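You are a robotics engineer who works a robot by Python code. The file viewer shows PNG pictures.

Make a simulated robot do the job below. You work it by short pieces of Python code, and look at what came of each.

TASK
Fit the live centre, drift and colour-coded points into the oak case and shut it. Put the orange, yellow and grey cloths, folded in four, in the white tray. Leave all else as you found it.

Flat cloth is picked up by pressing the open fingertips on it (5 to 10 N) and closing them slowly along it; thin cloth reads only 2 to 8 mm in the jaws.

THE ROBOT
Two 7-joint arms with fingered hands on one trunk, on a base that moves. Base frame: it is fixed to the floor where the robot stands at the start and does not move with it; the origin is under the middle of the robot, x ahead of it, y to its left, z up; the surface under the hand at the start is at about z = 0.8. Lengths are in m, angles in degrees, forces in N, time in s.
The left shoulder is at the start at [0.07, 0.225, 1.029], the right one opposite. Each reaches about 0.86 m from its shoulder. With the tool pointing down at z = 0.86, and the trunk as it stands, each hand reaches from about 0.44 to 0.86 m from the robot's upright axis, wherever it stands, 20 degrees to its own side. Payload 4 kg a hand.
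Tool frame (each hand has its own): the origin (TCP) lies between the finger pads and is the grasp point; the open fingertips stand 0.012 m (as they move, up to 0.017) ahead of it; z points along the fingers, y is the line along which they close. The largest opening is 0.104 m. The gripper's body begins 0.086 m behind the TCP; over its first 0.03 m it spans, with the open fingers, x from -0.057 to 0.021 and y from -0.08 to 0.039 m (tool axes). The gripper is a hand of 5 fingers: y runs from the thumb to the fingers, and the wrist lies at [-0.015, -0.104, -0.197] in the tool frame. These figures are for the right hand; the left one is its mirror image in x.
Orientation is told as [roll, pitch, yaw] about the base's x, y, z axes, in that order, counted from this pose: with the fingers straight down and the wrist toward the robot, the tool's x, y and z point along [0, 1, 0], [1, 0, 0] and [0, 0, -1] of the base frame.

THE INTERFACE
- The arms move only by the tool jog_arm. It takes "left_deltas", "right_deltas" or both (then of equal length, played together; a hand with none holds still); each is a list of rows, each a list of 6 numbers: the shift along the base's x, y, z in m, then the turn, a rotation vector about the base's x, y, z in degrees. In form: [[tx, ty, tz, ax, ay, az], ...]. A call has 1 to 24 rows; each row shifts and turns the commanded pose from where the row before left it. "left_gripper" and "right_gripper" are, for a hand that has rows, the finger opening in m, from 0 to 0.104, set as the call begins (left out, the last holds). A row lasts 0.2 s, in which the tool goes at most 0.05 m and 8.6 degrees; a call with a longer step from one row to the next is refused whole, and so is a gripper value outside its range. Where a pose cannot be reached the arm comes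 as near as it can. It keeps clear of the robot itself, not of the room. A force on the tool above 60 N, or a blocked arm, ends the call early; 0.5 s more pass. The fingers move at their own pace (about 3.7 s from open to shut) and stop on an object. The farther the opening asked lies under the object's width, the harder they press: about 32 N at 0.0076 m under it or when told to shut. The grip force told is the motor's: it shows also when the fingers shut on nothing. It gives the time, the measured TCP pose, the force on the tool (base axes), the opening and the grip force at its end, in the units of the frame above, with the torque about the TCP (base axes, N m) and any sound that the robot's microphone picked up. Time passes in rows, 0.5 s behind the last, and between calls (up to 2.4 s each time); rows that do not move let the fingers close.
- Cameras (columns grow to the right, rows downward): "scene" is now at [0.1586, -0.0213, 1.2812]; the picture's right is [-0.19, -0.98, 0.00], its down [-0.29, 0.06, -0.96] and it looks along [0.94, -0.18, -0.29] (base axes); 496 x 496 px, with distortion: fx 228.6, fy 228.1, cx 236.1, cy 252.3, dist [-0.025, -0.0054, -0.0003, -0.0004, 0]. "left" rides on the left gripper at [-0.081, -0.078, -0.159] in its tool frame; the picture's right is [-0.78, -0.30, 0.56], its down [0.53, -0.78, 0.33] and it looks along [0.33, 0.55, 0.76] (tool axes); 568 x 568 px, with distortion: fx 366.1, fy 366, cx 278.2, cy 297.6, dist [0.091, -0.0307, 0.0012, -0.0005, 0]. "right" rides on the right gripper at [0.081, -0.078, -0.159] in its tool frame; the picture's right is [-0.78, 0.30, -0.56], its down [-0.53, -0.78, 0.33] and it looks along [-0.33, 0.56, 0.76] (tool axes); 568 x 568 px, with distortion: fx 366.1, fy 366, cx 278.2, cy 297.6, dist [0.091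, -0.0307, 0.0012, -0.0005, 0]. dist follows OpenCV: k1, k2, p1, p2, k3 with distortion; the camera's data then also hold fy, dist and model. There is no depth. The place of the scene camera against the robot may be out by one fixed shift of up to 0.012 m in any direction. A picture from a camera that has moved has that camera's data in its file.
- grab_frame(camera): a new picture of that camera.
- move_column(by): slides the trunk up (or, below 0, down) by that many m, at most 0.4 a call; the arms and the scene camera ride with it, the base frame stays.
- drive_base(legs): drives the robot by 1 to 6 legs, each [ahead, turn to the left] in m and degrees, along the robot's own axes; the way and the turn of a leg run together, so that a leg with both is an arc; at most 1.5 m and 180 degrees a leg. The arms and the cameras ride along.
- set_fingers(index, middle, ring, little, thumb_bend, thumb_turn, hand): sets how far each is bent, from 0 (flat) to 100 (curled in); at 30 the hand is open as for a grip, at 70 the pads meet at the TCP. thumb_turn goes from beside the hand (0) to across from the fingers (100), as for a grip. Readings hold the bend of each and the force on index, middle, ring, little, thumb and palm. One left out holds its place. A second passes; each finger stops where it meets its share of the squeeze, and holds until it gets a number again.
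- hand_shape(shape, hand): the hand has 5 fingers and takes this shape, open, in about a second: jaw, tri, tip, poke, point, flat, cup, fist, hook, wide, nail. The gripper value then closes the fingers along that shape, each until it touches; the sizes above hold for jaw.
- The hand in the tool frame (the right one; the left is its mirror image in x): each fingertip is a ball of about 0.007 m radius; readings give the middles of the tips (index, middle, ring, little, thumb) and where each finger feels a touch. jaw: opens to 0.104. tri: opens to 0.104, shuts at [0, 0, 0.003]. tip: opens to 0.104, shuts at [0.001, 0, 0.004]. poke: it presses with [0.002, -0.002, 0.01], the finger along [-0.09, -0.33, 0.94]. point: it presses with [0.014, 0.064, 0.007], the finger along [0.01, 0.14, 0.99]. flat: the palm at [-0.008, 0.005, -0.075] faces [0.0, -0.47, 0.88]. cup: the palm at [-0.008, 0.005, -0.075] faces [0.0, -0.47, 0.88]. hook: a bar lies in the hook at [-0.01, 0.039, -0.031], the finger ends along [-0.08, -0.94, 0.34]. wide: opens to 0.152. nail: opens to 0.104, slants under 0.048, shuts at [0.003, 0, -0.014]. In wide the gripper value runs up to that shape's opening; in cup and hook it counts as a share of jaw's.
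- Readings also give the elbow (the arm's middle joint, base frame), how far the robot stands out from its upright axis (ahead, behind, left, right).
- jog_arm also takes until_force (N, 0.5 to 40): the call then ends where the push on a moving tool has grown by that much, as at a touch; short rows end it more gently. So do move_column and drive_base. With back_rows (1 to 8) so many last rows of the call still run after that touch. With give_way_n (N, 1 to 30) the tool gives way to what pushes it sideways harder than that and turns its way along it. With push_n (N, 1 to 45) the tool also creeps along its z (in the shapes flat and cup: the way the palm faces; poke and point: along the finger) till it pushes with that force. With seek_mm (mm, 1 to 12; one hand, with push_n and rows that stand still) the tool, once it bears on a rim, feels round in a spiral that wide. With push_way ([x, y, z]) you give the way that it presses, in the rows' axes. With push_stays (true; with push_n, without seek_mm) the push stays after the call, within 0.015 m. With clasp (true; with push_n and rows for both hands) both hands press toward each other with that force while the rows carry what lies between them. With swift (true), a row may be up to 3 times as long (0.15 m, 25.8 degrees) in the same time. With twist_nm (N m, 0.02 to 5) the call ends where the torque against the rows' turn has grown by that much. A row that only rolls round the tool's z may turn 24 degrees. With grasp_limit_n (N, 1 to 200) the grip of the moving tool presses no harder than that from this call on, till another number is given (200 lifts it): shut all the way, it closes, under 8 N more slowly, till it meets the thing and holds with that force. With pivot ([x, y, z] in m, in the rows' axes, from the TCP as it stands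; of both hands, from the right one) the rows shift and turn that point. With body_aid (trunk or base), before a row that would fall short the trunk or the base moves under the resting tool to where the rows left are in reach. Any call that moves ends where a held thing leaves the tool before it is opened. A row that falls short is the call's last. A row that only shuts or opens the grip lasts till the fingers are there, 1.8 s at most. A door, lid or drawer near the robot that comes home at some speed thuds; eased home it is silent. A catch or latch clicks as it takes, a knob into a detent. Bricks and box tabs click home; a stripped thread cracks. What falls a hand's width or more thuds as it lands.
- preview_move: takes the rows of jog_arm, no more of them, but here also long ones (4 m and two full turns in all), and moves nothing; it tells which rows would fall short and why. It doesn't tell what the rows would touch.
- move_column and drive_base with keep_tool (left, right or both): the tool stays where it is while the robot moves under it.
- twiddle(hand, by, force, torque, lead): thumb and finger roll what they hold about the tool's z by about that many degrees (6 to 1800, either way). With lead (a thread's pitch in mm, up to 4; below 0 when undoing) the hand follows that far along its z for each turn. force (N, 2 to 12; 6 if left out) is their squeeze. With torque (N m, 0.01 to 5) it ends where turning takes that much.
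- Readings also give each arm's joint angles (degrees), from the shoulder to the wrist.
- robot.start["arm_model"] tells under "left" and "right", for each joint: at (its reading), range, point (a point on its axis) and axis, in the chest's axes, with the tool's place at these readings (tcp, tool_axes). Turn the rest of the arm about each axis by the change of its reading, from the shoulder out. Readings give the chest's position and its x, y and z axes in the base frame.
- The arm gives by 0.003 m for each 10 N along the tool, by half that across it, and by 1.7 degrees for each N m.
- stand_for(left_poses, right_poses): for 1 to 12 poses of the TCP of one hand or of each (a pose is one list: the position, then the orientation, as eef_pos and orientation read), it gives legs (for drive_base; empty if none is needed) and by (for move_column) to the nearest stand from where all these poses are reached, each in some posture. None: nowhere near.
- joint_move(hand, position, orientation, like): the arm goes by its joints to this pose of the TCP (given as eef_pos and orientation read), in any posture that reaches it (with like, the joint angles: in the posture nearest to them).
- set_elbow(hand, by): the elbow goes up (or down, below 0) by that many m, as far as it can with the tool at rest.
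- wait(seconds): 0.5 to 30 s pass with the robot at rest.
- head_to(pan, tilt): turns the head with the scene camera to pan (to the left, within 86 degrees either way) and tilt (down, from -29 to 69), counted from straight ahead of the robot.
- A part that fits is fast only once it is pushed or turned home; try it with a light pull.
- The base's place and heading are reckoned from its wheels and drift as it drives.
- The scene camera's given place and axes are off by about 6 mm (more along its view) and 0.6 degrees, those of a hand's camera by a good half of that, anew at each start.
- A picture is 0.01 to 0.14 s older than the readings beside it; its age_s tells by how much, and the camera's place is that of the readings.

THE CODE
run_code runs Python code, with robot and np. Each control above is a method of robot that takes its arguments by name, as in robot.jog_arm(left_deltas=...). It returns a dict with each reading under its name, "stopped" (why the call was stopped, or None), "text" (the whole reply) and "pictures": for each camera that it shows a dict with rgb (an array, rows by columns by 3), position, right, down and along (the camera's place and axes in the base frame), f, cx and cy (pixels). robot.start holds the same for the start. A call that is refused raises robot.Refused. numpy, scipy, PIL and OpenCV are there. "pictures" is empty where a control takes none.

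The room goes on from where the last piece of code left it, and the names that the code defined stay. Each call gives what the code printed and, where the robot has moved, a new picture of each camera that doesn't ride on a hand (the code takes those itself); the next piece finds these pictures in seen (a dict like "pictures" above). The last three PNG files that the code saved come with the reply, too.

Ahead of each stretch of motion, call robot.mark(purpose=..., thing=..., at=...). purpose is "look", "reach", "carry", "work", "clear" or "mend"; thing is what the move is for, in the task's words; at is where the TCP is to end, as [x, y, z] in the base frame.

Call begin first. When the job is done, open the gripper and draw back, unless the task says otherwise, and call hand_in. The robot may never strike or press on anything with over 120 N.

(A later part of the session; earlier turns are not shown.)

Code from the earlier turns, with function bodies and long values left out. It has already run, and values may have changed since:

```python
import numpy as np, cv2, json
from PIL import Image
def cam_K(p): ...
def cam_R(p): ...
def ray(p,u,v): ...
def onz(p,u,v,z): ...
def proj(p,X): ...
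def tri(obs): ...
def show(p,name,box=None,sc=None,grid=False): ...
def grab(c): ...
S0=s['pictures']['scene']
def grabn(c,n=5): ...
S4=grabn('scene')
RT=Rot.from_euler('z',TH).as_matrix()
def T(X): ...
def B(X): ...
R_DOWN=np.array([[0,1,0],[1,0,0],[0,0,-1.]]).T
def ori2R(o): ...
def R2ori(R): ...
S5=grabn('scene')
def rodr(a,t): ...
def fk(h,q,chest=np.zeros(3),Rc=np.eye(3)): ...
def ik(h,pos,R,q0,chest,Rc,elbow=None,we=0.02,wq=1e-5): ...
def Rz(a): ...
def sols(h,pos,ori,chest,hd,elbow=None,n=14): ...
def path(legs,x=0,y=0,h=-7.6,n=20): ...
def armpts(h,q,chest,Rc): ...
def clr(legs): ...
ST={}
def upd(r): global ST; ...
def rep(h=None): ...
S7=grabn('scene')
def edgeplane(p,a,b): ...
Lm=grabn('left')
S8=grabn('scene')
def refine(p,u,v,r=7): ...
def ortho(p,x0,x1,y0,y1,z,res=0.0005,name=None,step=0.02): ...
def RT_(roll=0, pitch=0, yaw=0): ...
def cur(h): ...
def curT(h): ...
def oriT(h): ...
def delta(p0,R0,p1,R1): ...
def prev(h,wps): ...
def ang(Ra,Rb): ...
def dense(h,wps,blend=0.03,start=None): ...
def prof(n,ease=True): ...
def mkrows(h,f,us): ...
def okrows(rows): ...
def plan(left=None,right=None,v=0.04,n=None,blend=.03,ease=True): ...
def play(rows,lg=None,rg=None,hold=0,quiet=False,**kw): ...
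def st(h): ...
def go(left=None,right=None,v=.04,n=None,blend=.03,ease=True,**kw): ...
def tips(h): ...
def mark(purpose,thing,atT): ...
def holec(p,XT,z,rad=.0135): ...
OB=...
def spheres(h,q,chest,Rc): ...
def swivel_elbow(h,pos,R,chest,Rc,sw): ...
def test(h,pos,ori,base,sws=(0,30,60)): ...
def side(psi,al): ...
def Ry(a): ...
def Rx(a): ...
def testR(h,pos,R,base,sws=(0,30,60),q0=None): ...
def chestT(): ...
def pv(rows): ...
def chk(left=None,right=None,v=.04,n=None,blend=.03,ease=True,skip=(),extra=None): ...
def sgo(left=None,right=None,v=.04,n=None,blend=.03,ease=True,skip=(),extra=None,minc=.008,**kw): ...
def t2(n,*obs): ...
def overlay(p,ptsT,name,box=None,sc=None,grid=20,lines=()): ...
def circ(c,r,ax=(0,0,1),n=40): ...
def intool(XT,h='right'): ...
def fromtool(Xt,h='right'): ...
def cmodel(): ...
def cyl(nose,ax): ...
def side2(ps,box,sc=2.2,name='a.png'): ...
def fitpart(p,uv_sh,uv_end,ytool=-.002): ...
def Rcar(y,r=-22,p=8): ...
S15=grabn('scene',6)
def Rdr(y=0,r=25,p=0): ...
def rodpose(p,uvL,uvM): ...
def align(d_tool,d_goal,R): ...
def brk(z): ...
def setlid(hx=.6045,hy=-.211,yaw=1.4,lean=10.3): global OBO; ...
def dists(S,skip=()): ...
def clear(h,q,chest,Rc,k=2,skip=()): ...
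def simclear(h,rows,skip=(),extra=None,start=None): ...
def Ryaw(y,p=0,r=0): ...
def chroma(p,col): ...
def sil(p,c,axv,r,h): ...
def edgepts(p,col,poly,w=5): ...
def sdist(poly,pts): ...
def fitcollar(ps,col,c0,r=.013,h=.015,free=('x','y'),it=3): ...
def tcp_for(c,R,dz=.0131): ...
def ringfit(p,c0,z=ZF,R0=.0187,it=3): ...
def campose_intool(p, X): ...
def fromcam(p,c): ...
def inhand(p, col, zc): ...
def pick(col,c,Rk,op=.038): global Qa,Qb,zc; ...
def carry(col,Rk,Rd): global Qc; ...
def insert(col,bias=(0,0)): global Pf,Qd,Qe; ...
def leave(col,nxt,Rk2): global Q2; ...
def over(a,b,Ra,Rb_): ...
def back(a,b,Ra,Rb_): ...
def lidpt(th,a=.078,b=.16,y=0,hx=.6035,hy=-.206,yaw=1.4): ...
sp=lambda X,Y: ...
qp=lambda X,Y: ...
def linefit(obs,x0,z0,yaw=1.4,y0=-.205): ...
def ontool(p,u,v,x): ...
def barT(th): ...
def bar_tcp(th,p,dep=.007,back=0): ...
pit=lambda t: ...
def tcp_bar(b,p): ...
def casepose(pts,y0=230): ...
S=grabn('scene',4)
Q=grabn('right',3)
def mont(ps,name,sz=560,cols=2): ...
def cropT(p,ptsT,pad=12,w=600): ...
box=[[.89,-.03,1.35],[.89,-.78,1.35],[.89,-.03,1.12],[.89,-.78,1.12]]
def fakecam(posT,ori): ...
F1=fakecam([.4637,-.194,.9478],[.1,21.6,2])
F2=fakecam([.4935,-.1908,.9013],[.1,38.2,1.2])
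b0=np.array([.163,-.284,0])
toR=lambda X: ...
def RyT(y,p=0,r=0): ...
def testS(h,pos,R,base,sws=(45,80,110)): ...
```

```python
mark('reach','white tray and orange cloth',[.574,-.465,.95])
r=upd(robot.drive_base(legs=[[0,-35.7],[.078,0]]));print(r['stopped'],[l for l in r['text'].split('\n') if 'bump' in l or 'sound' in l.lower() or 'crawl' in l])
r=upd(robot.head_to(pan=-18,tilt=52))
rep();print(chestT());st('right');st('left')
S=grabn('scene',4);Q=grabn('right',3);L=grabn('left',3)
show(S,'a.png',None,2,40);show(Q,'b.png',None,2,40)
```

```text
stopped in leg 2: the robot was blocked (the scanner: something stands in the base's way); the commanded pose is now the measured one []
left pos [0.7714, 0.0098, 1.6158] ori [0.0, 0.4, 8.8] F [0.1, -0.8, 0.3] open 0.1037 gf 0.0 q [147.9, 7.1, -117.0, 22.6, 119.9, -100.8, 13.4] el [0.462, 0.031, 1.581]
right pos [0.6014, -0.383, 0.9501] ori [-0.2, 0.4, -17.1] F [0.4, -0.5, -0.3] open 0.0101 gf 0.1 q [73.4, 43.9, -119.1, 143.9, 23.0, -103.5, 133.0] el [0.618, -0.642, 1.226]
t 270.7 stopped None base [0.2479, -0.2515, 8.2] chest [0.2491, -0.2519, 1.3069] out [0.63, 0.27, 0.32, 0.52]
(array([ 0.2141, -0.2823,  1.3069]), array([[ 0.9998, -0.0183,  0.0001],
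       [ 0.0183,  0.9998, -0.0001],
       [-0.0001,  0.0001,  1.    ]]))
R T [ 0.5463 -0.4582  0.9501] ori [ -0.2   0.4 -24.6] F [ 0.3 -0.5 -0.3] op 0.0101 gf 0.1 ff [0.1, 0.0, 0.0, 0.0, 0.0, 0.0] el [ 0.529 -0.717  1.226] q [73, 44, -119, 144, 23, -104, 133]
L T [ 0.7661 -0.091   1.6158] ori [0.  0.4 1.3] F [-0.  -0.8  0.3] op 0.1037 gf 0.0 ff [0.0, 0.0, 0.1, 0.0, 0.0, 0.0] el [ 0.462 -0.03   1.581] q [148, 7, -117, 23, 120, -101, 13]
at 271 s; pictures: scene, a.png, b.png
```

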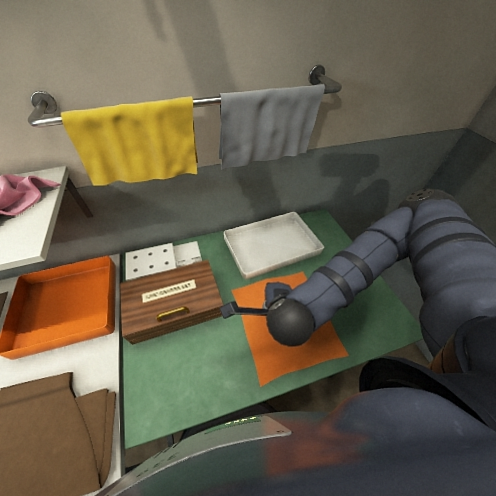

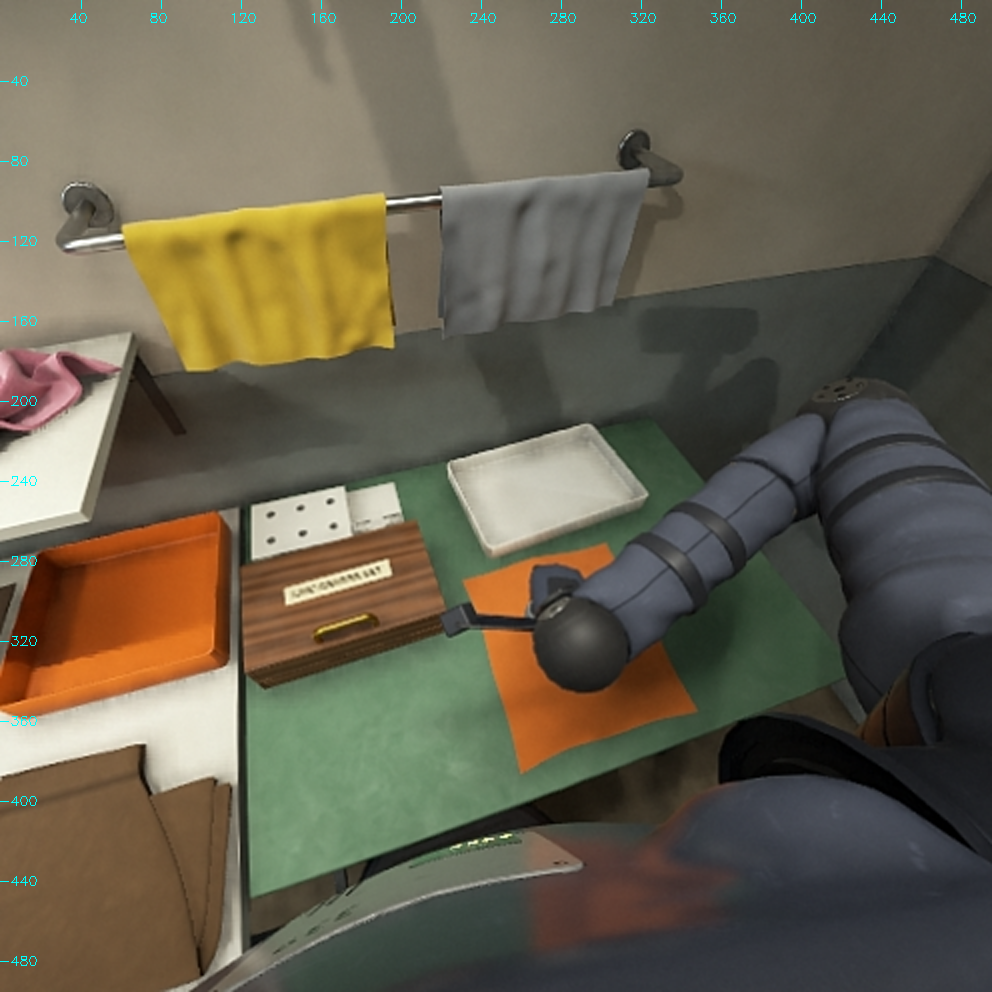

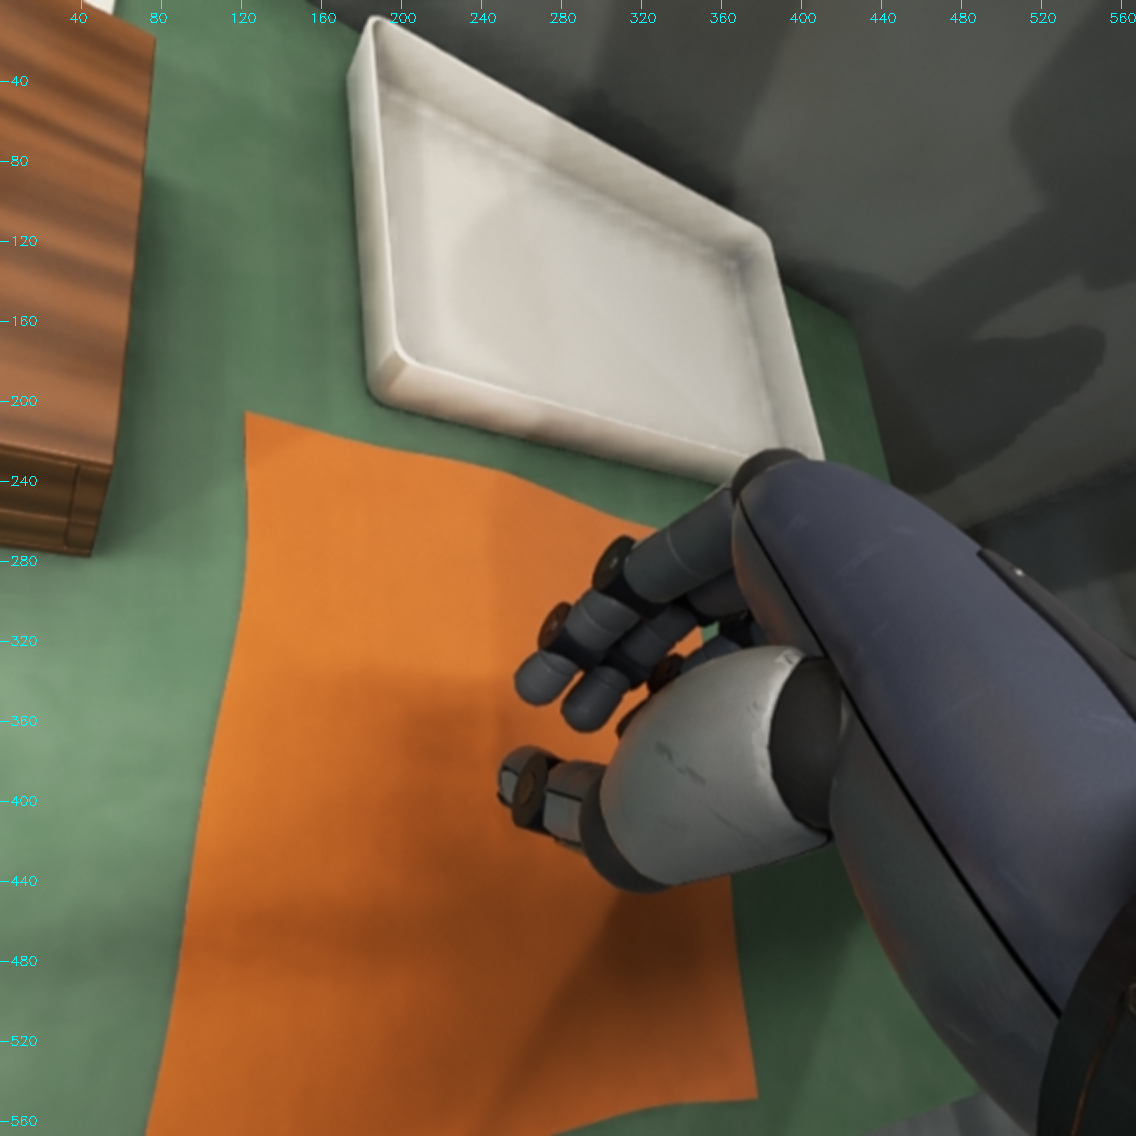

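```python
ortho(S,.36,1.02,-.85,-.03,.8015,.0007,'a.png',.04)
ortho(Q,.62,1.02,-.85,-.33,.846,.0005,'b.png',.04)
for n,a,b in (('FL',(199,174),(246,270.5)),('RL',(188,10),(223,232)),('RR',(381,117),(294,211))):
    t2(n,(Q,*a),(S,*b))
for n,u,v in (('oFL',122.5,205.5),('oNR',378.5,549),('caseFR',45.5,277)): print(n,T(onz(Q,u,v,.8015)))
for n,u,v in (('oFL',231.5,289.5),('oFR',304.5,271.5),('oNR',348,355),('oNL',260,386),('caseFL',133,343.5)): print(n,T(onz(S,u,v,.8015)))
```

```text
FL [ 0.7724 -0.471   0.8081] [0.0018, 0.0018]
RL [ 0.9447 -0.4371  0.8448] [0.0024, 0.0024]
RR [ 0.9815 -0.7575  0.8386] [0.0, 0.0]
oFL [ 0.714  -0.4017  0.8015]
oNR [ 0.4101 -0.6702  0.8015]
caseFR [ 0.6337 -0.356   0.8015]
oFL [ 0.7159 -0.4019  0.8015]
oFR [ 0.7094 -0.6762  0.8015]
oNR [ 0.412  -0.6637  0.8015]
oNL [ 0.4138 -0.3934  0.8015]
caseFL [ 0.6261 -0.0718  0.8015]
at 271 s; pictures: a.png, b.png
```

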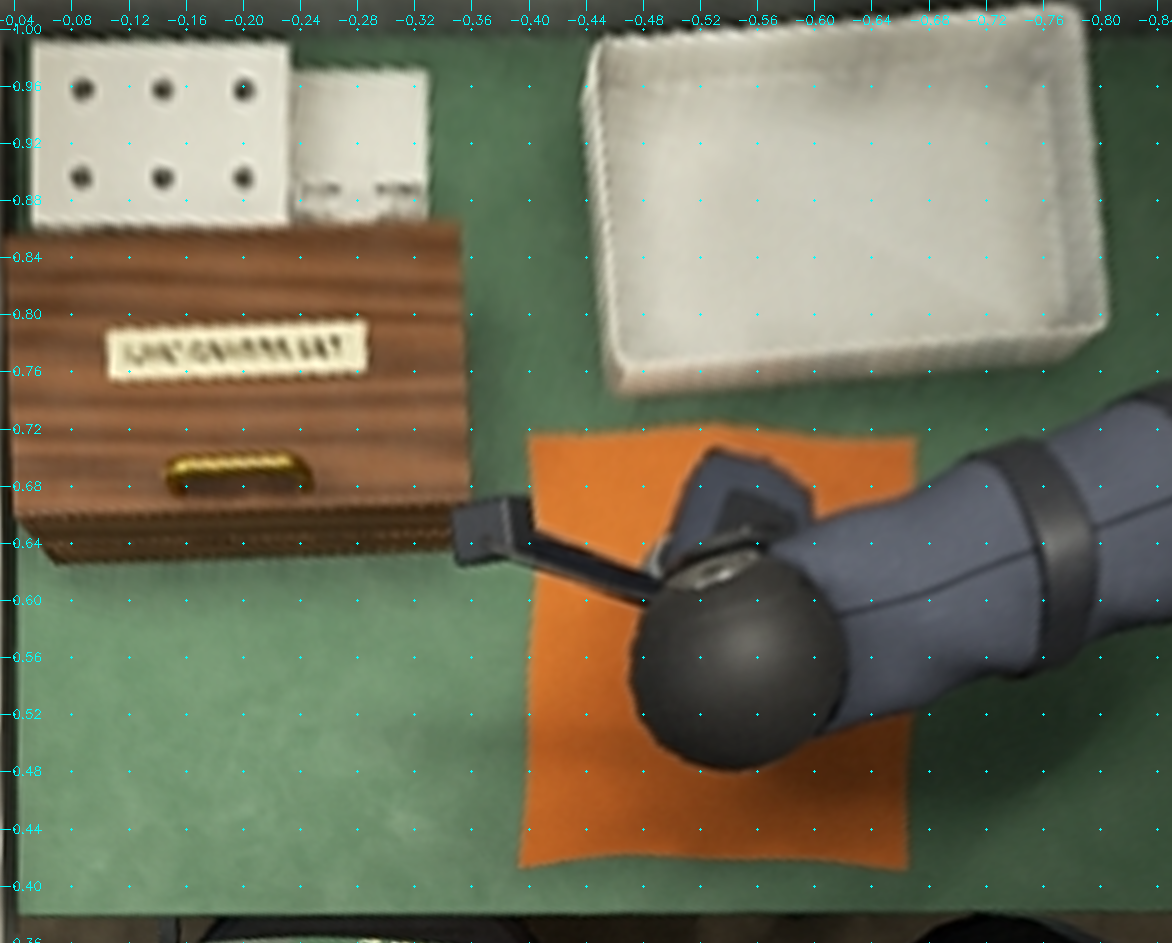

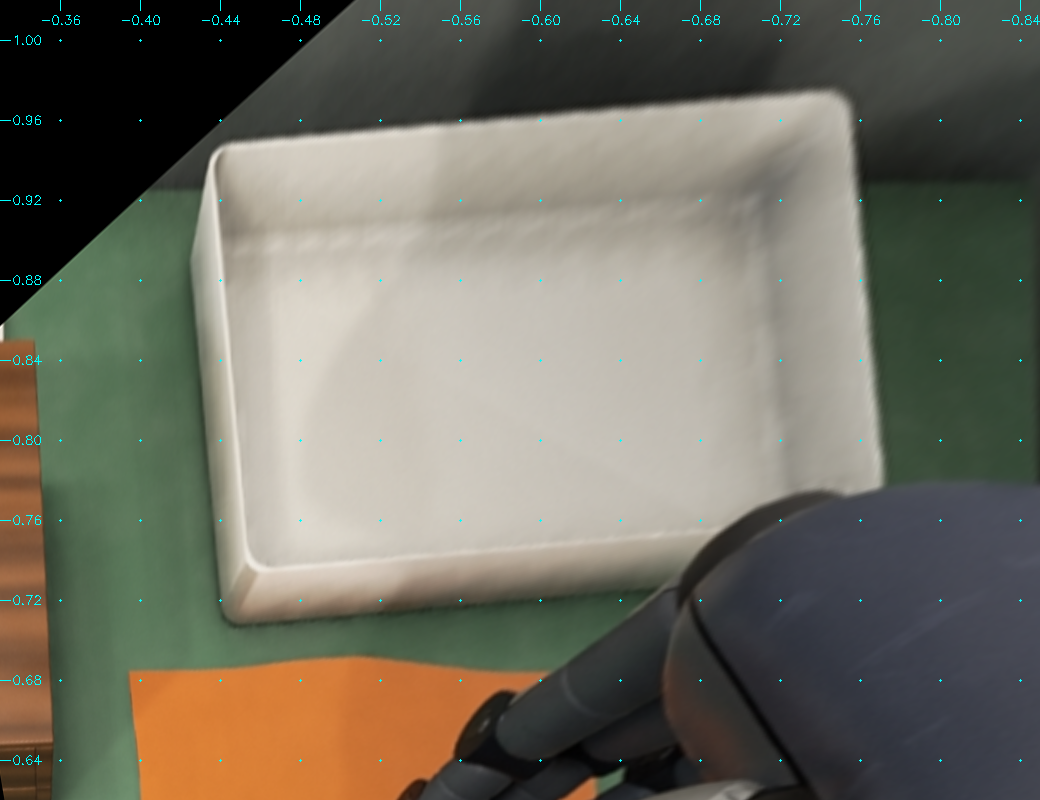

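```python
OB['wtray']=([.738,-.775,.8],[.975,-.435,.847]);OB['case']=([.622,-.358,.8],[.808,-.062,.882])
Rt=Ryaw(-2)
WR=[([.66,-.49,.935],Ryaw(-14)),([.82,-.495,.905],Rt),([.83,-.487,.827],Rt)]
WL=[([.68,-.13,1.42],Ryaw(-5)),([.60,-.20,1.22],Ryaw(-15))]
rows,ok,m=chk(left=WL,right=WR,v=.045,blend=.04,skip=('wtray','table'))
```

```text
12 rows: every row is in reach
   left [(0.142, 'shelf', 'finger', 11), (0.143, 'cloths', 'finger', 6), (0.156, 'rail', 'finger', 5), (0.169, 'wall', 'finger', 0)] [150, 33, -124, 138, 87, -53, 87] [0.43, 0.11, 1.55]
   right [(0.091, 'case', 'cam', 11), (0.098, 'post', 'upper', 3), (0.129, 'wall', 'finger', 11), (0.136, 'cloths', 'fore', 8)] [75, 34, -119, 79, 32, -38, 91] [0.56, -0.67, 1.22]
at 271 s; pictures: scene
```

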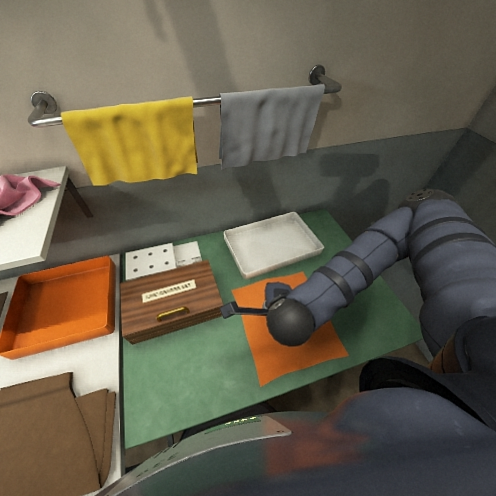

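```python
chk(left=WL+[([.68,-.41,.9],Ryaw(-15)),([.685,-.425,.815],Ryaw(-15))],v=.048,blend=.04,skip=('wtray','table'))
mark('mend','white tray (back to its place)',[.83,-.42,.827])
play(rows,lg=.044,rg=.08)
Q=grabn('right',3);show(Q,'a.png',None,2,40);print(tips('right'))
```

```text
21 rows: every row is in reach
   left [(0.014, 'case', 'hand', 20), (0.101, 'chandle', 'finger', 15), (0.112, 'shelf', 'upper', 19), (0.143, 'cloths', 'finger', 5)] [80, -19, -140, 73, 42, -48, 117] [0.58, -0.17, 1.24]
L T [ 0.5998 -0.2001  1.2197] ori [  0.1  -0.2 -14.8] F [-0.2 -0.4 -0.1] op 0.0439 gf 0.1 ff [0.0, 0.1, 0.0, 0.1, 0.0, 0.1] el [0.45  0.128 1.523] q [143, 36, -117, 138, 85, -59, 87]
R T [ 0.8296 -0.4872  0.8266] ori [ 0.2  0.1 -2. ] F [-2.4 -0.4 -0.1] op 0.0821 gf 0.1 ff [0.0, 0.0, 0.0, 0.0, 0.1, 0.1] el [ 0.56  -0.673  1.221] q [74, 34, -119, 78, 32, -38, 91]
t 273.6 stopped None ["left joints allow a turn about the tool's z of: [240.0, -140.0]", "right joints allow a turn about the tool's z of: [100.0, -40.0]", 'stops so far: 1']
[[ 0.8766 -0.4824  0.8233]
 [ 0.8761 -0.4996  0.8227]
 [ 0.8765 -0.5168  0.8263]
 [ 0.8764 -0.5322  0.8399]
 [ 0.782  -0.4858  0.8231]]
at 274 s; pictures: scene, a.png
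```

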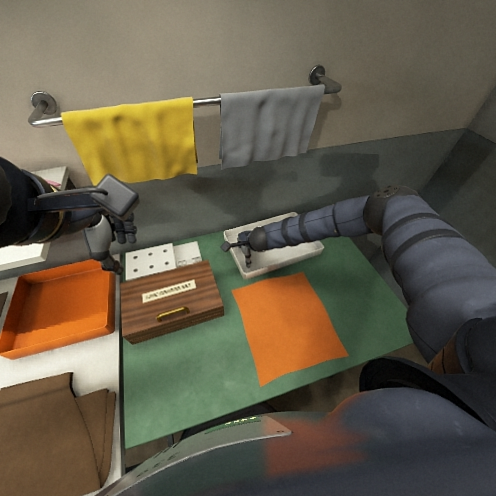

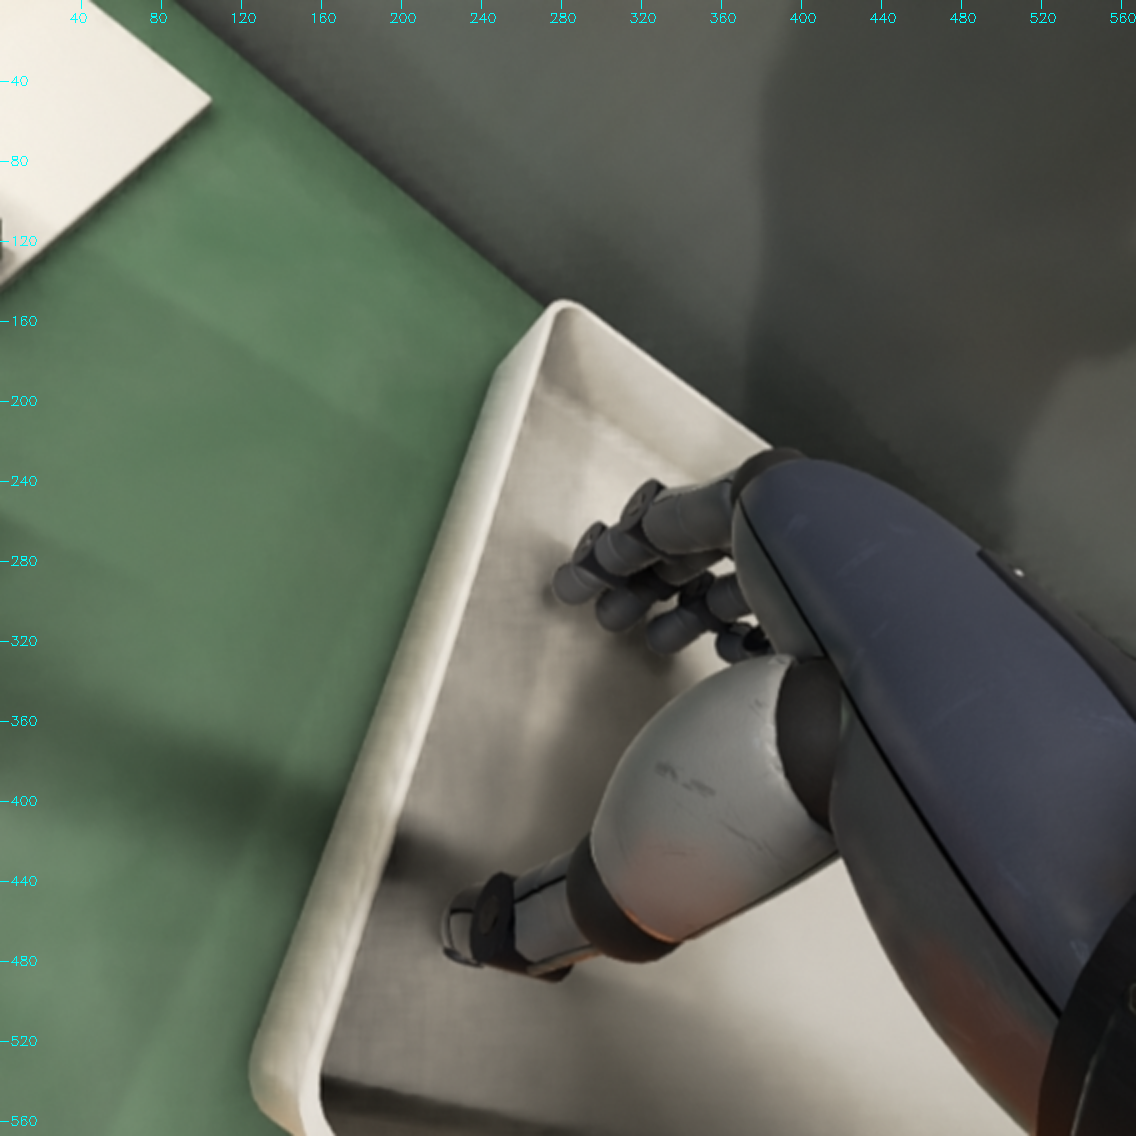

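```python
go(right=[([.83,-.423,.827],Rt)],v=.012)
Q=grabn('right',3);S=grabn('scene',3);ortho(Q,.70,1.02,-.62,-.33,.846,.0004,'a.png',.02);ortho(S,.6,1.02,-.85,-.3,.846,.0006,'b.png',.04)
```

```text
R T [ 0.8303 -0.4224  0.8273] ori [-0.2 -0.1 -2.1] F [-0.7  0.1 -0.3] op 0.0817 gf 0.1 ff [0.2, 0.0, 0.0, 0.0, 0.1, 0.0] el [ 0.578 -0.633  1.212] q [74, 27, -117, 77, 32, -44, 93]
t 275.6 stopped None ["right joints allow a turn about the tool's z of: [90.0, -40.0]", 'stops so far: 1']
at 276 s; pictures: scene, a.png, b.png
```

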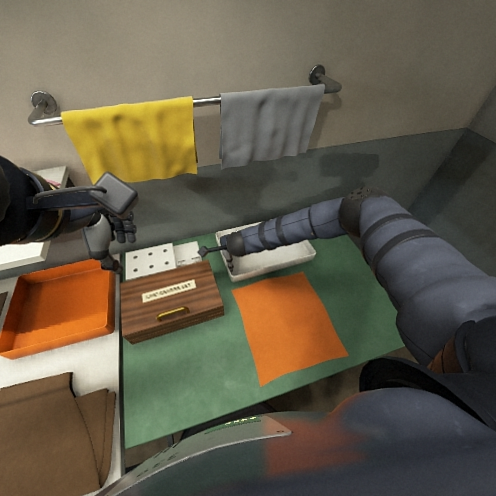

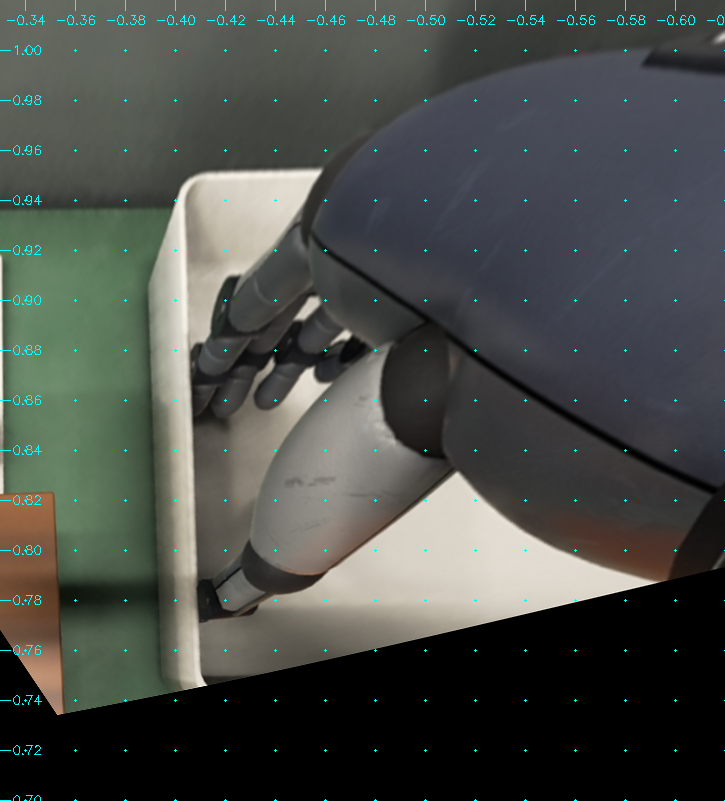

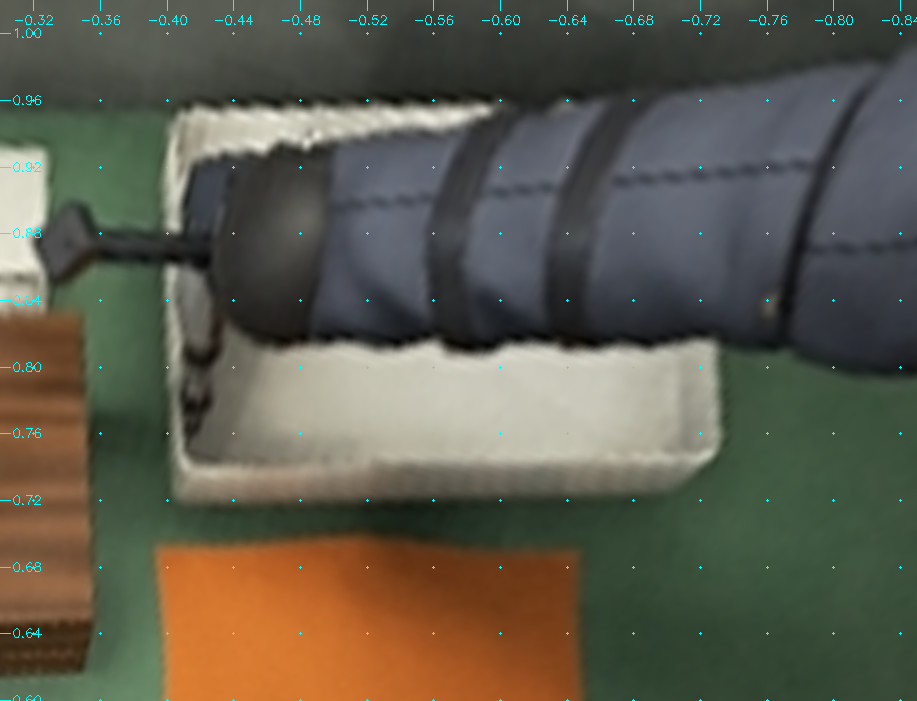

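```python
OB['wtray']=([.74,-.735,.8],[.96,-.402,.847])
def swv(h):
    ch,Rc=chestT();p,R=cur(h);p=T(p);R=RT.T@R;E=T(ST[h+'_elbow'])
    a=np.arange(0,181,2);d=[np.linalg.norm(swivel_elbow(h,p,R,ch,Rc,s)[0]-E) for s in a];return int(a[np.argmin(d)]),clear(h,np.array(ST[h+'_joint angles']),ch,Rc,k=2,skip=('table',))
print(swv('right'),swv('left'))
RL,RR=Ryaw(-8),Ryaw(8)
PL,PR=np.array([.563,-.421,.8]),np.array([.561,-.656,.8])
WR=[([.828,-.445,.885],Rt),([.72,-.56,.92],Ryaw(3)),(PR+[0.01,0,.07],RR),(PR+[0,0,.03],RR)]
WL=[([.60,-.22,1.15],Ryaw(-15)),([.565,-.36,.97],Ryaw(-12)),(PL+[0,0,.07],RL),(PL+[0,0,.03],RL)]
rows,ok,m=chk(left=WL,right=WR,v=.045,blend=.04,skip=('wtray','table'))
for z in (1.307,1.44): testS('right',PR+[0,0,.01],RyT(8),(.214,-.282,1,z),sws=(100,120,140,160))
```

```text
(110, [(0.026, 'wtray', 'hand'), (0.05, 'case', 'hand')]) (124, [(0.166, 'shelf', 'hand'), (0.226, 'cloths', 'hand')])
12 rows: every row is in reach
   left [(0.02, 'case', 'finger', 11), (0.087, 'chandle', 'finger', 7), (0.127, 'shelf', 'upper', 11), (0.211, 'cloths', 'upper', 7)] [78, -22, -136, 92, 39, -71, 133] [0.57, -0.19, 1.23]
   right [(0.038, 'post', 'upper', 9), (0.06, 'case', 'finger', 0), (0.095, 'fence', 'upper', 9), (0.111, 'wall', 'finger', 0)] [69, 83, -130, 116, -18, -29, 104] [0.34, -0.83, 1.27]
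r [ 0.561 -0.656  0.81 ] d 0.39 W [ 0.24 -0.41 -0.3 ] sw100 e0.000 [-35, 64, -10, 112, 19, -28, 42] post -0.022 | sw120 e0.000 [-13, 78, -43, 112, -5, -26, 80] post 0.021 | sw140 e0.000 [73, 78, -139, 112, -26, -31, 115] post 0.054 | sw160 e0.009 [79, 76, -147, 112, -28, -32, 119] post 0.058
r [ 0.561 -0.656  0.81 ] d 0.50 W [ 0.24 -0.41 -0.43] sw100 e0.000 [-14, 52, -35, 85, 1, -14, 53] post -0.003 | sw120 e0.000 [4, 61, -65, 85, -32, -18, 102] post 0.035 | sw140 e0.000 [31, 62, -104, 85, -44, -27, 131] post 0.062 | sw160 e0.000 [53, 55, -137, 85, -45, -37, 149] post 0.085
at 276 s; pictures: scene
```

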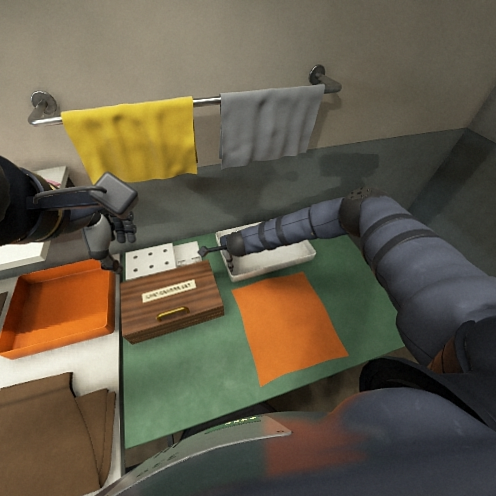

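```python
mark('reach','orange cloth',PR+[0,0,.012])
r=upd(robot.move_column(by=.10));print(r['stopped']);st('right')
WR=[([.76,-.53,.925],Ryaw(1)),([.63,-.63,.895],RR)]
WL=[([.59,-.24,1.18],Ryaw(-15)),([.565,-.37,.97],Ryaw(-12)),(PL+[0,.01,.10],RL)]
sgo(left=WL,right=WR,v=.048,blend=.04,skip=('wtray','table'),rg=.044)
print(swv('right'),swv('left'))
chk(left=[(PL+[0,0,.02],RL)],right=[(PR+[0,0,.05],RR),(PR+[0,0,.02],RR)],v=.03,skip=('table',))
Q=grabn('right',3);L=grabn('left',3);side2((L,Q),(0,0,568,568),sc=1.25)
```

```text
None
R T [ 0.8306 -0.4222  0.9263] ori [-0.2 -0.1 -2. ] F [-1.4  1.1  0.4] op 0.0817 gf 0.1 ff [0.0, 0.0, 0.0, 0.1, 0.0, 0.1] el [ 0.578 -0.632  1.312] q [74, 26, -118, 77, 32, -44, 94]
12 rows: every row is in reach
   left [(0.031, 'case', 'finger', 11), (0.096, 'chandle', 'finger', 9), (0.146, 'shelf', 'upper', 10), (0.211, 'cloths', 'upper', 8)] [72, -19, -137, 89, 33, -72, 131] [0.57, -0.17, 1.3]
   right [(0.068, 'post', 'upper', 11), (0.077, 'case', 'finger', 0), (0.109, 'cloths', 'hand', 0), (0.117, 'wall', 'finger', 0)] [62, 70, -121, 104, -9, -29, 103] [0.4, -0.81, 1.34]
L T [ 0.5621 -0.4115  0.9011] ori [ 0.1  0.  -8.1] F [ 0.3 -0.5  0.5] op 0.0439 gf 0.0 ff [0.0, 0.0, 0.1, 0.1, 0.0, 0.0] el [ 0.523 -0.09   1.185] q [49, -4, -111, 89, 11, -83, 104]
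R T [ 0.6303 -0.6302  0.8959] ori [-0.1  0.   7.8] F [-0.4  0.7 -1. ] op 0.0446 gf 0.0 ff [0.0, 0.0, 0.1, 0.1, 0.0, 0.0] el [ 0.404 -0.808  1.336] q [62, 70, -120, 104, -9, -29, 102]
t 280.8 stopped None ["left joints allow a turn about the tool's z of: [90.0, -30.0]", "right joints allow a turn about the tool's z of: [150.0, -310.0]", 'stops so far: 1']
(126, [(0.067, 'post', 'upper'), (0.128, 'fence', 'upper')]) (68, [(0.085, 'case', 'hand'), (0.099, 'shelf', 'upper')])
6 rows: every row is in reach
   left [(0.019, 'case', 'finger', 4), (0.102, 'shelf', 'upper', 0), (0.113, 'chandle', 'finger', 1), (0.126, 'wtray', 'finger', 5)] [42, -8, -115, 71, 6, -71, 106] [0.49, -0.12, 1.16]
   right [(0.06, 'post', 'upper', 3), (0.088, 'wtray', 'finger', 0), (0.12, 'fence', 'upper', 3), (0.257, 'case', 'cam', 0)] [42, 67, -114, 95, -38, -30, 127] [0.38, -0.8, 1.29]
at 281 s; pictures: scene, a.png
```

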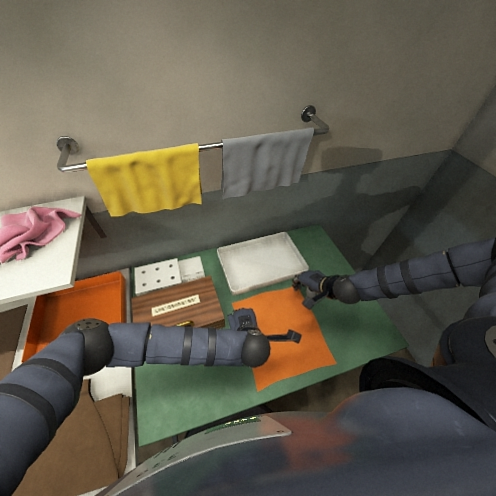

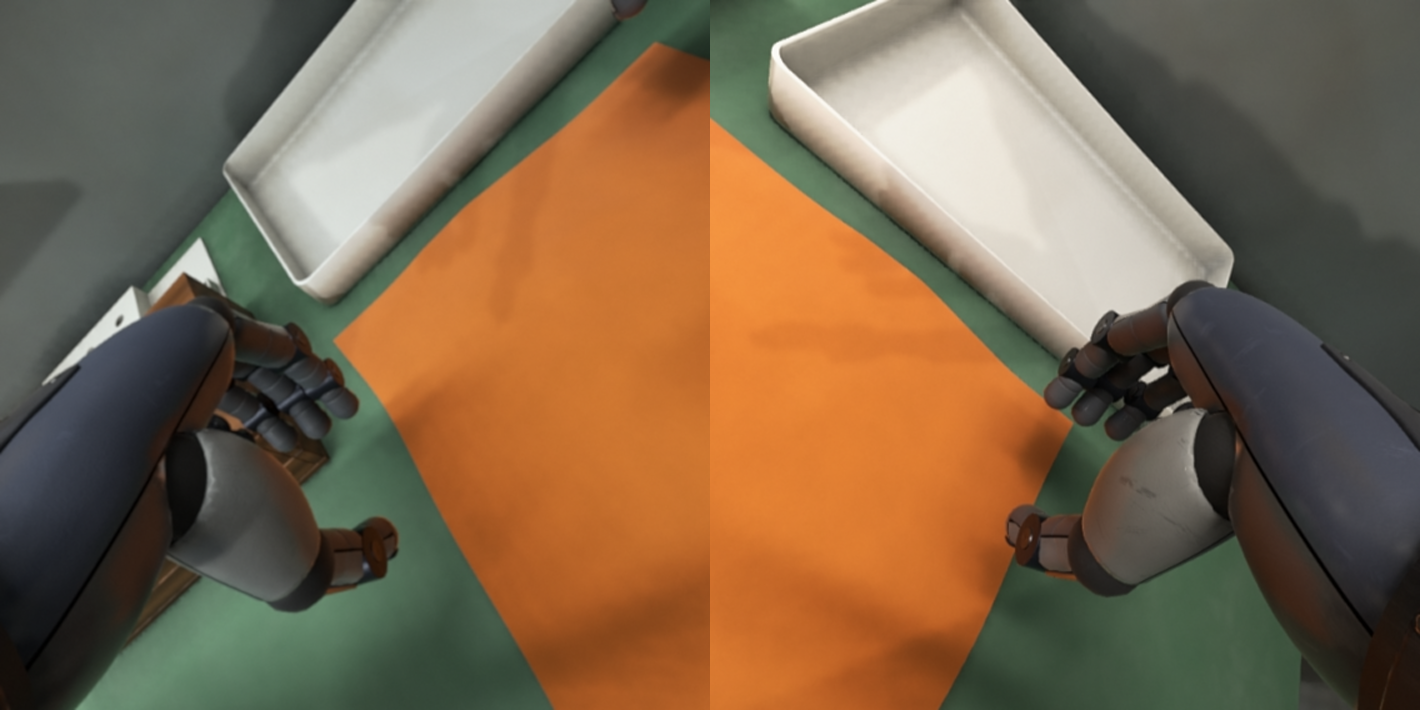

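```python
oL=ortho(L,.50,.74,-.70,-.36,.8015,.0005,'b.png',.02);oR=ortho(Q,.50,.74,-.72,-.38,.8015,.0005,'c.png',.02)
RL,RR=Ryaw(-8,-1),Ryaw(8,-1)
sgo(left=[(PL+[0,0,.016],RL)],right=[(PR+[0,0,.05],RR),(PR+[0,0,.016],RR)],v=.03,skip=('table',))
print(swv('right'),swv('left'))
Z=[[0.]*6]
r=play({'left':Z*4,'right':Z*4},push_n=7)
print(ST['left_fingertips'],ST['right_fingertips'])
Q=grabn('right',3);L=grabn('left',3);side2((L,Q),(130,200,430,500),sc=2.4)
```

```text
6 rows: every row is in reach
   left [(0.019, 'case', 'finger', 3), (0.102, 'shelf', 'upper', 0), (0.113, 'chandle', 'finger', 1), (0.127, 'wtray', 'finger', 5)] [41, -8, -115, 70, 5, -71, 107] [0.49, -0.12, 1.16]
   right [(0.059, 'post', 'upper', 3), (0.088, 'wtray', 'finger', 0), (0.119, 'fence', 'upper', 3), (0.257, 'case', 'cam', 0)] [41, 67, -114, 94, -41, -31, 129] [0.38, -0.8, 1.29]
L T [ 0.5627 -0.4207  0.8162] ori [ 0.  -0.6 -8.2] F [ 0.3 -1.   1.2] op 0.0439 gf 0.1 ff [0.0, 0.1, 0.0, 0.0, 0.0, 0.1] el [ 0.442 -0.101  1.123] q [30, -5, -99, 70, -8, -70, 94]
R T [ 0.5604 -0.656   0.8167] ori [-0.1 -1.1  8.4] F [-0.6  0.9  1.1] op 0.045 gf 0.0 ff [0.0, 0.1, 0.0, 0.0, 0.0, 0.0] el [ 0.381 -0.801  1.291] q [40, 67, -113, 94, -41, -30, 129]
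t 282.5 stopped None ["left joints allow a turn about the tool's z of: [80.0, 0.0]", "right joints allow a turn about the tool's z of: [260.0, -20.0]", 'stops so far: 1']
(142, [(0.061, 'post', 'upper'), (0.122, 'fence', 'upper')]) (46, [(0.036, 'case', 'hand'), (0.118, 'chandle', 'hand')])
L T [ 0.5624 -0.4211  0.8126] ori [-0.2 -0.7 -8.2] F [ 1.4 -0.7  5.2] op 0.0439 gf 0.0 ff [0.0, 0.0, 0.0, 0.0, 0.0, 0.1] el [ 0.44  -0.102  1.122] q [30, -5, -99, 69, -8, -69, 94]
R T [ 0.5612 -0.6548  0.8129] ori [-0.1 -0.8  8.3] F [-2.3  0.7  9.5] op 0.045 gf 0.0 ff [0.0, 0.0, 0.0, 0.0, 0.0, 0.0] el [ 0.383 -0.799  1.288] q [40, 66, -112, 93, -41, -30, 129]
t 283.8 stopped None ["left joints allow a turn about the tool's z of: [80.0, 0.0]", "right joints allow a turn about the tool's z of: [260.0, -20.0]", 'stops so far: 1']
[[-0.0054, 0.0289, 0.0046], [0.0117, 0.0287, 0.0039], [0.0268, 0.0301, -0.0003], [0.0425, 0.0325, -0.0116], [0.0006, -0.0296, 0.0037]] [[0.0053, 0.0286, 0.0037], [-0.0104, 0.029, 0.0046], [-0.0278, 0.0299, 0.0002], [-0.0413, 0.0326, -0.0126], [0.0004, -0.0315, 0.0027]]
at 284 s; pictures: scene, b.png, c.png, a.png
```

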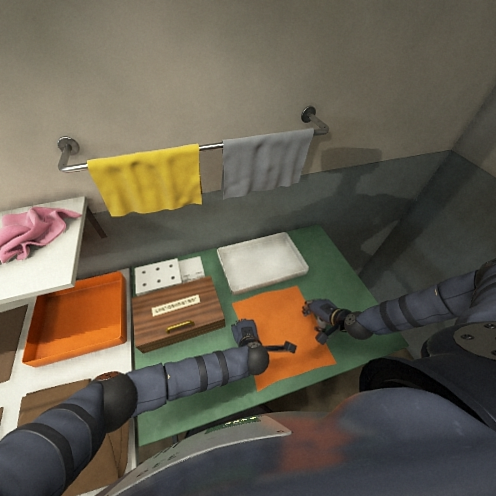

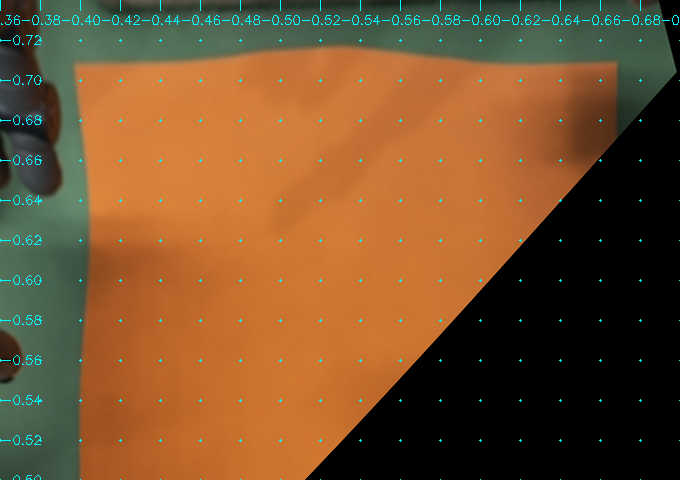

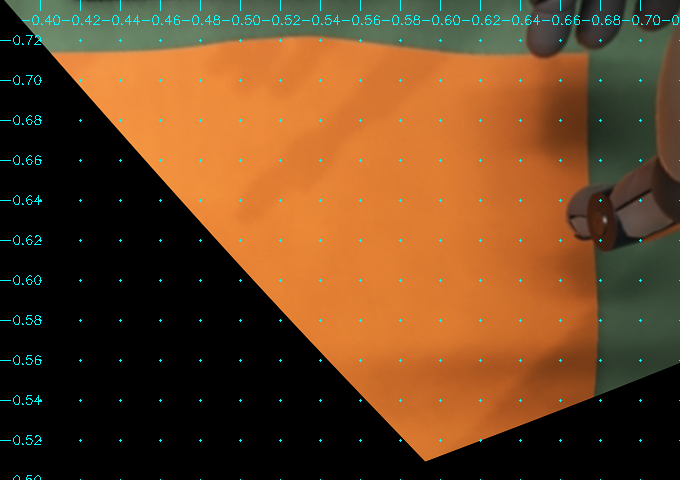

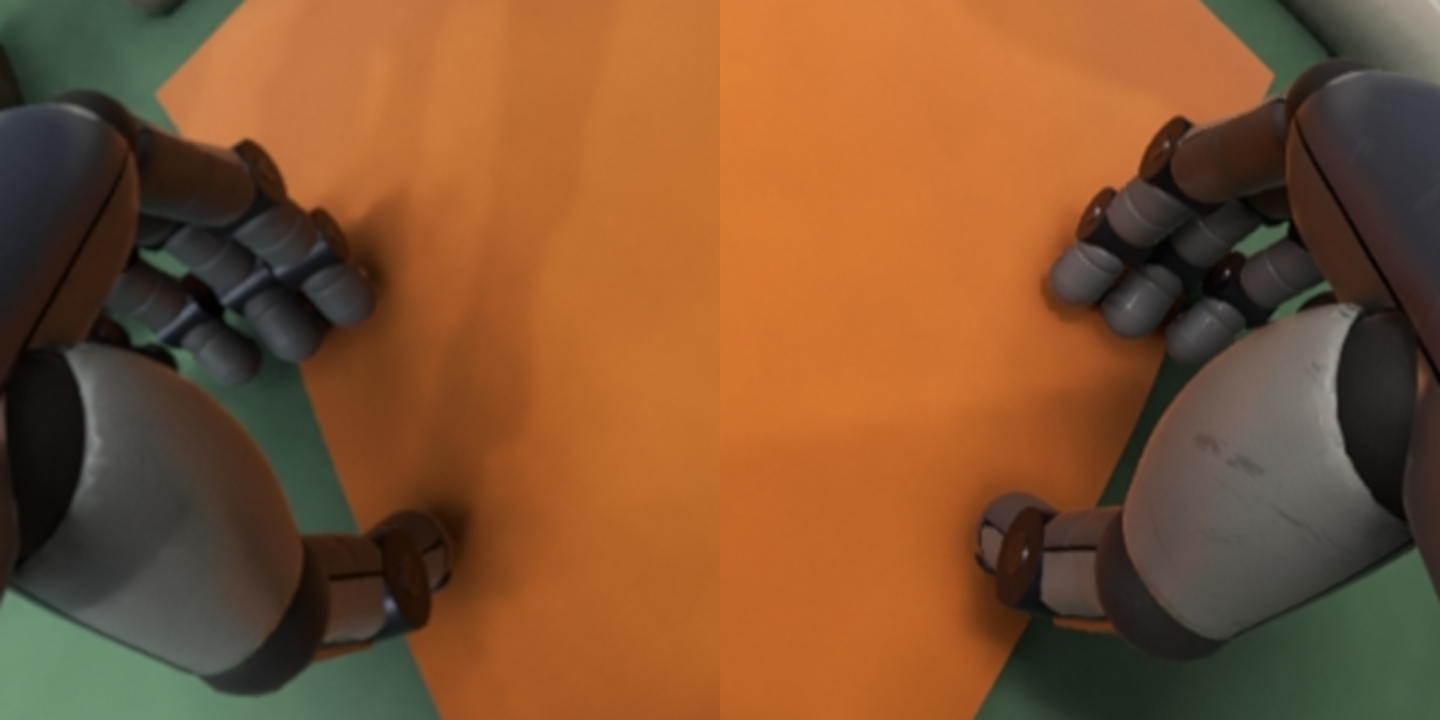

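```python
mark('work','orange cloth (pinch)',PR+[0,0,.012])
r=play({'left':Z*5,'right':Z*5},lg=0,rg=0,push_n=7)
print(ST['left_fingertips'],ST['right_fingertips'],ST['left_touch'],ST['right_touch'])
Q=grabn('right',3);L=grabn('left',3);side2((L,Q),(130,200,430,500),sc=2.4);S=grabn('scene',3);show(S,'b.png',(190,250,380,410),6)
```

```text
L T [ 0.5621 -0.422   0.8134] ori [-0.1 -0.8 -8.2] F [-0.5 -0.8  7. ] op 0.0 gf 31.6 ff [0.0, 0.0, 0.0, 0.0, 0.0, 0.0] el [ 0.439 -0.103  1.122] q [30, -5, -99, 69, -8, -70, 94]
R T [ 0.5609 -0.6539  0.8125] ori [-0.1 -1.2  8.3] F [-0.7  1.4  5.8] op 0.0 gf 32.0 ff [0.0, 0.1, 0.0, 0.0, 0.1, 0.0] el [ 0.382 -0.799  1.287] q [39, 66, -112, 93, -42, -30, 130]
t 287.3 stopped None ["left joints allow a turn about the tool's z of: [80.0, 0.0]", "right joints allow a turn about the tool's z of: [260.0, -20.0]", 'stops so far: 1']
Traceback (most recent call last):
  File "code133", line 3, in <module>
    print(ST['left_fingertips'],ST['right_fingertips'],ST['left_touch'],ST['right_touch'])
                                                       ~~^^^^^^^^^^^^^^
KeyError: 'left_touch'
at 287 s; pictures: scene
```

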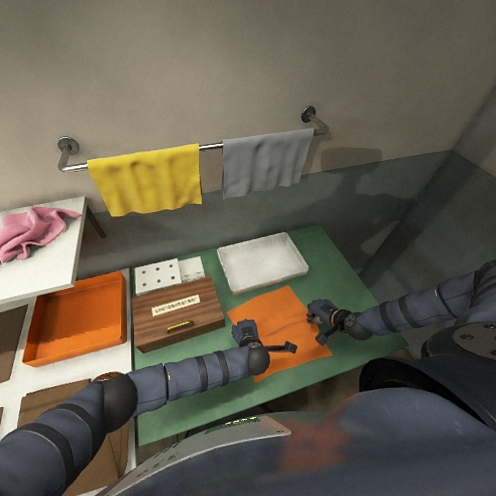

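```python
print(ST['left_fingertips'],ST['right_fingertips'])
Q=grabn('right',3);L=grabn('left',3);side2((L,Q),(130,200,430,500),sc=2.4);S=grabn('scene',3);ortho(S,.38,.78,-.74,-.34,.803,.0005,'b.png',.04)
```

```text
[[-0.0068, 0.0004, 0.0036], [0.0112, 0.0011, 0.0053], [0.0275, 0.0001, 0.0014], [0.0434, 0.002, -0.012], [-0.0009, -0.0046, 0.0028]] [[0.0067, -0.0003, 0.0032], [-0.0121, 0.0, 0.004], [-0.0276, -0.0003, 0.0001], [-0.0421, 0.0003, -0.0117], [-0.0011, 0.0014, 0.0031]]
at 290 s; pictures: a.png, b.png
```

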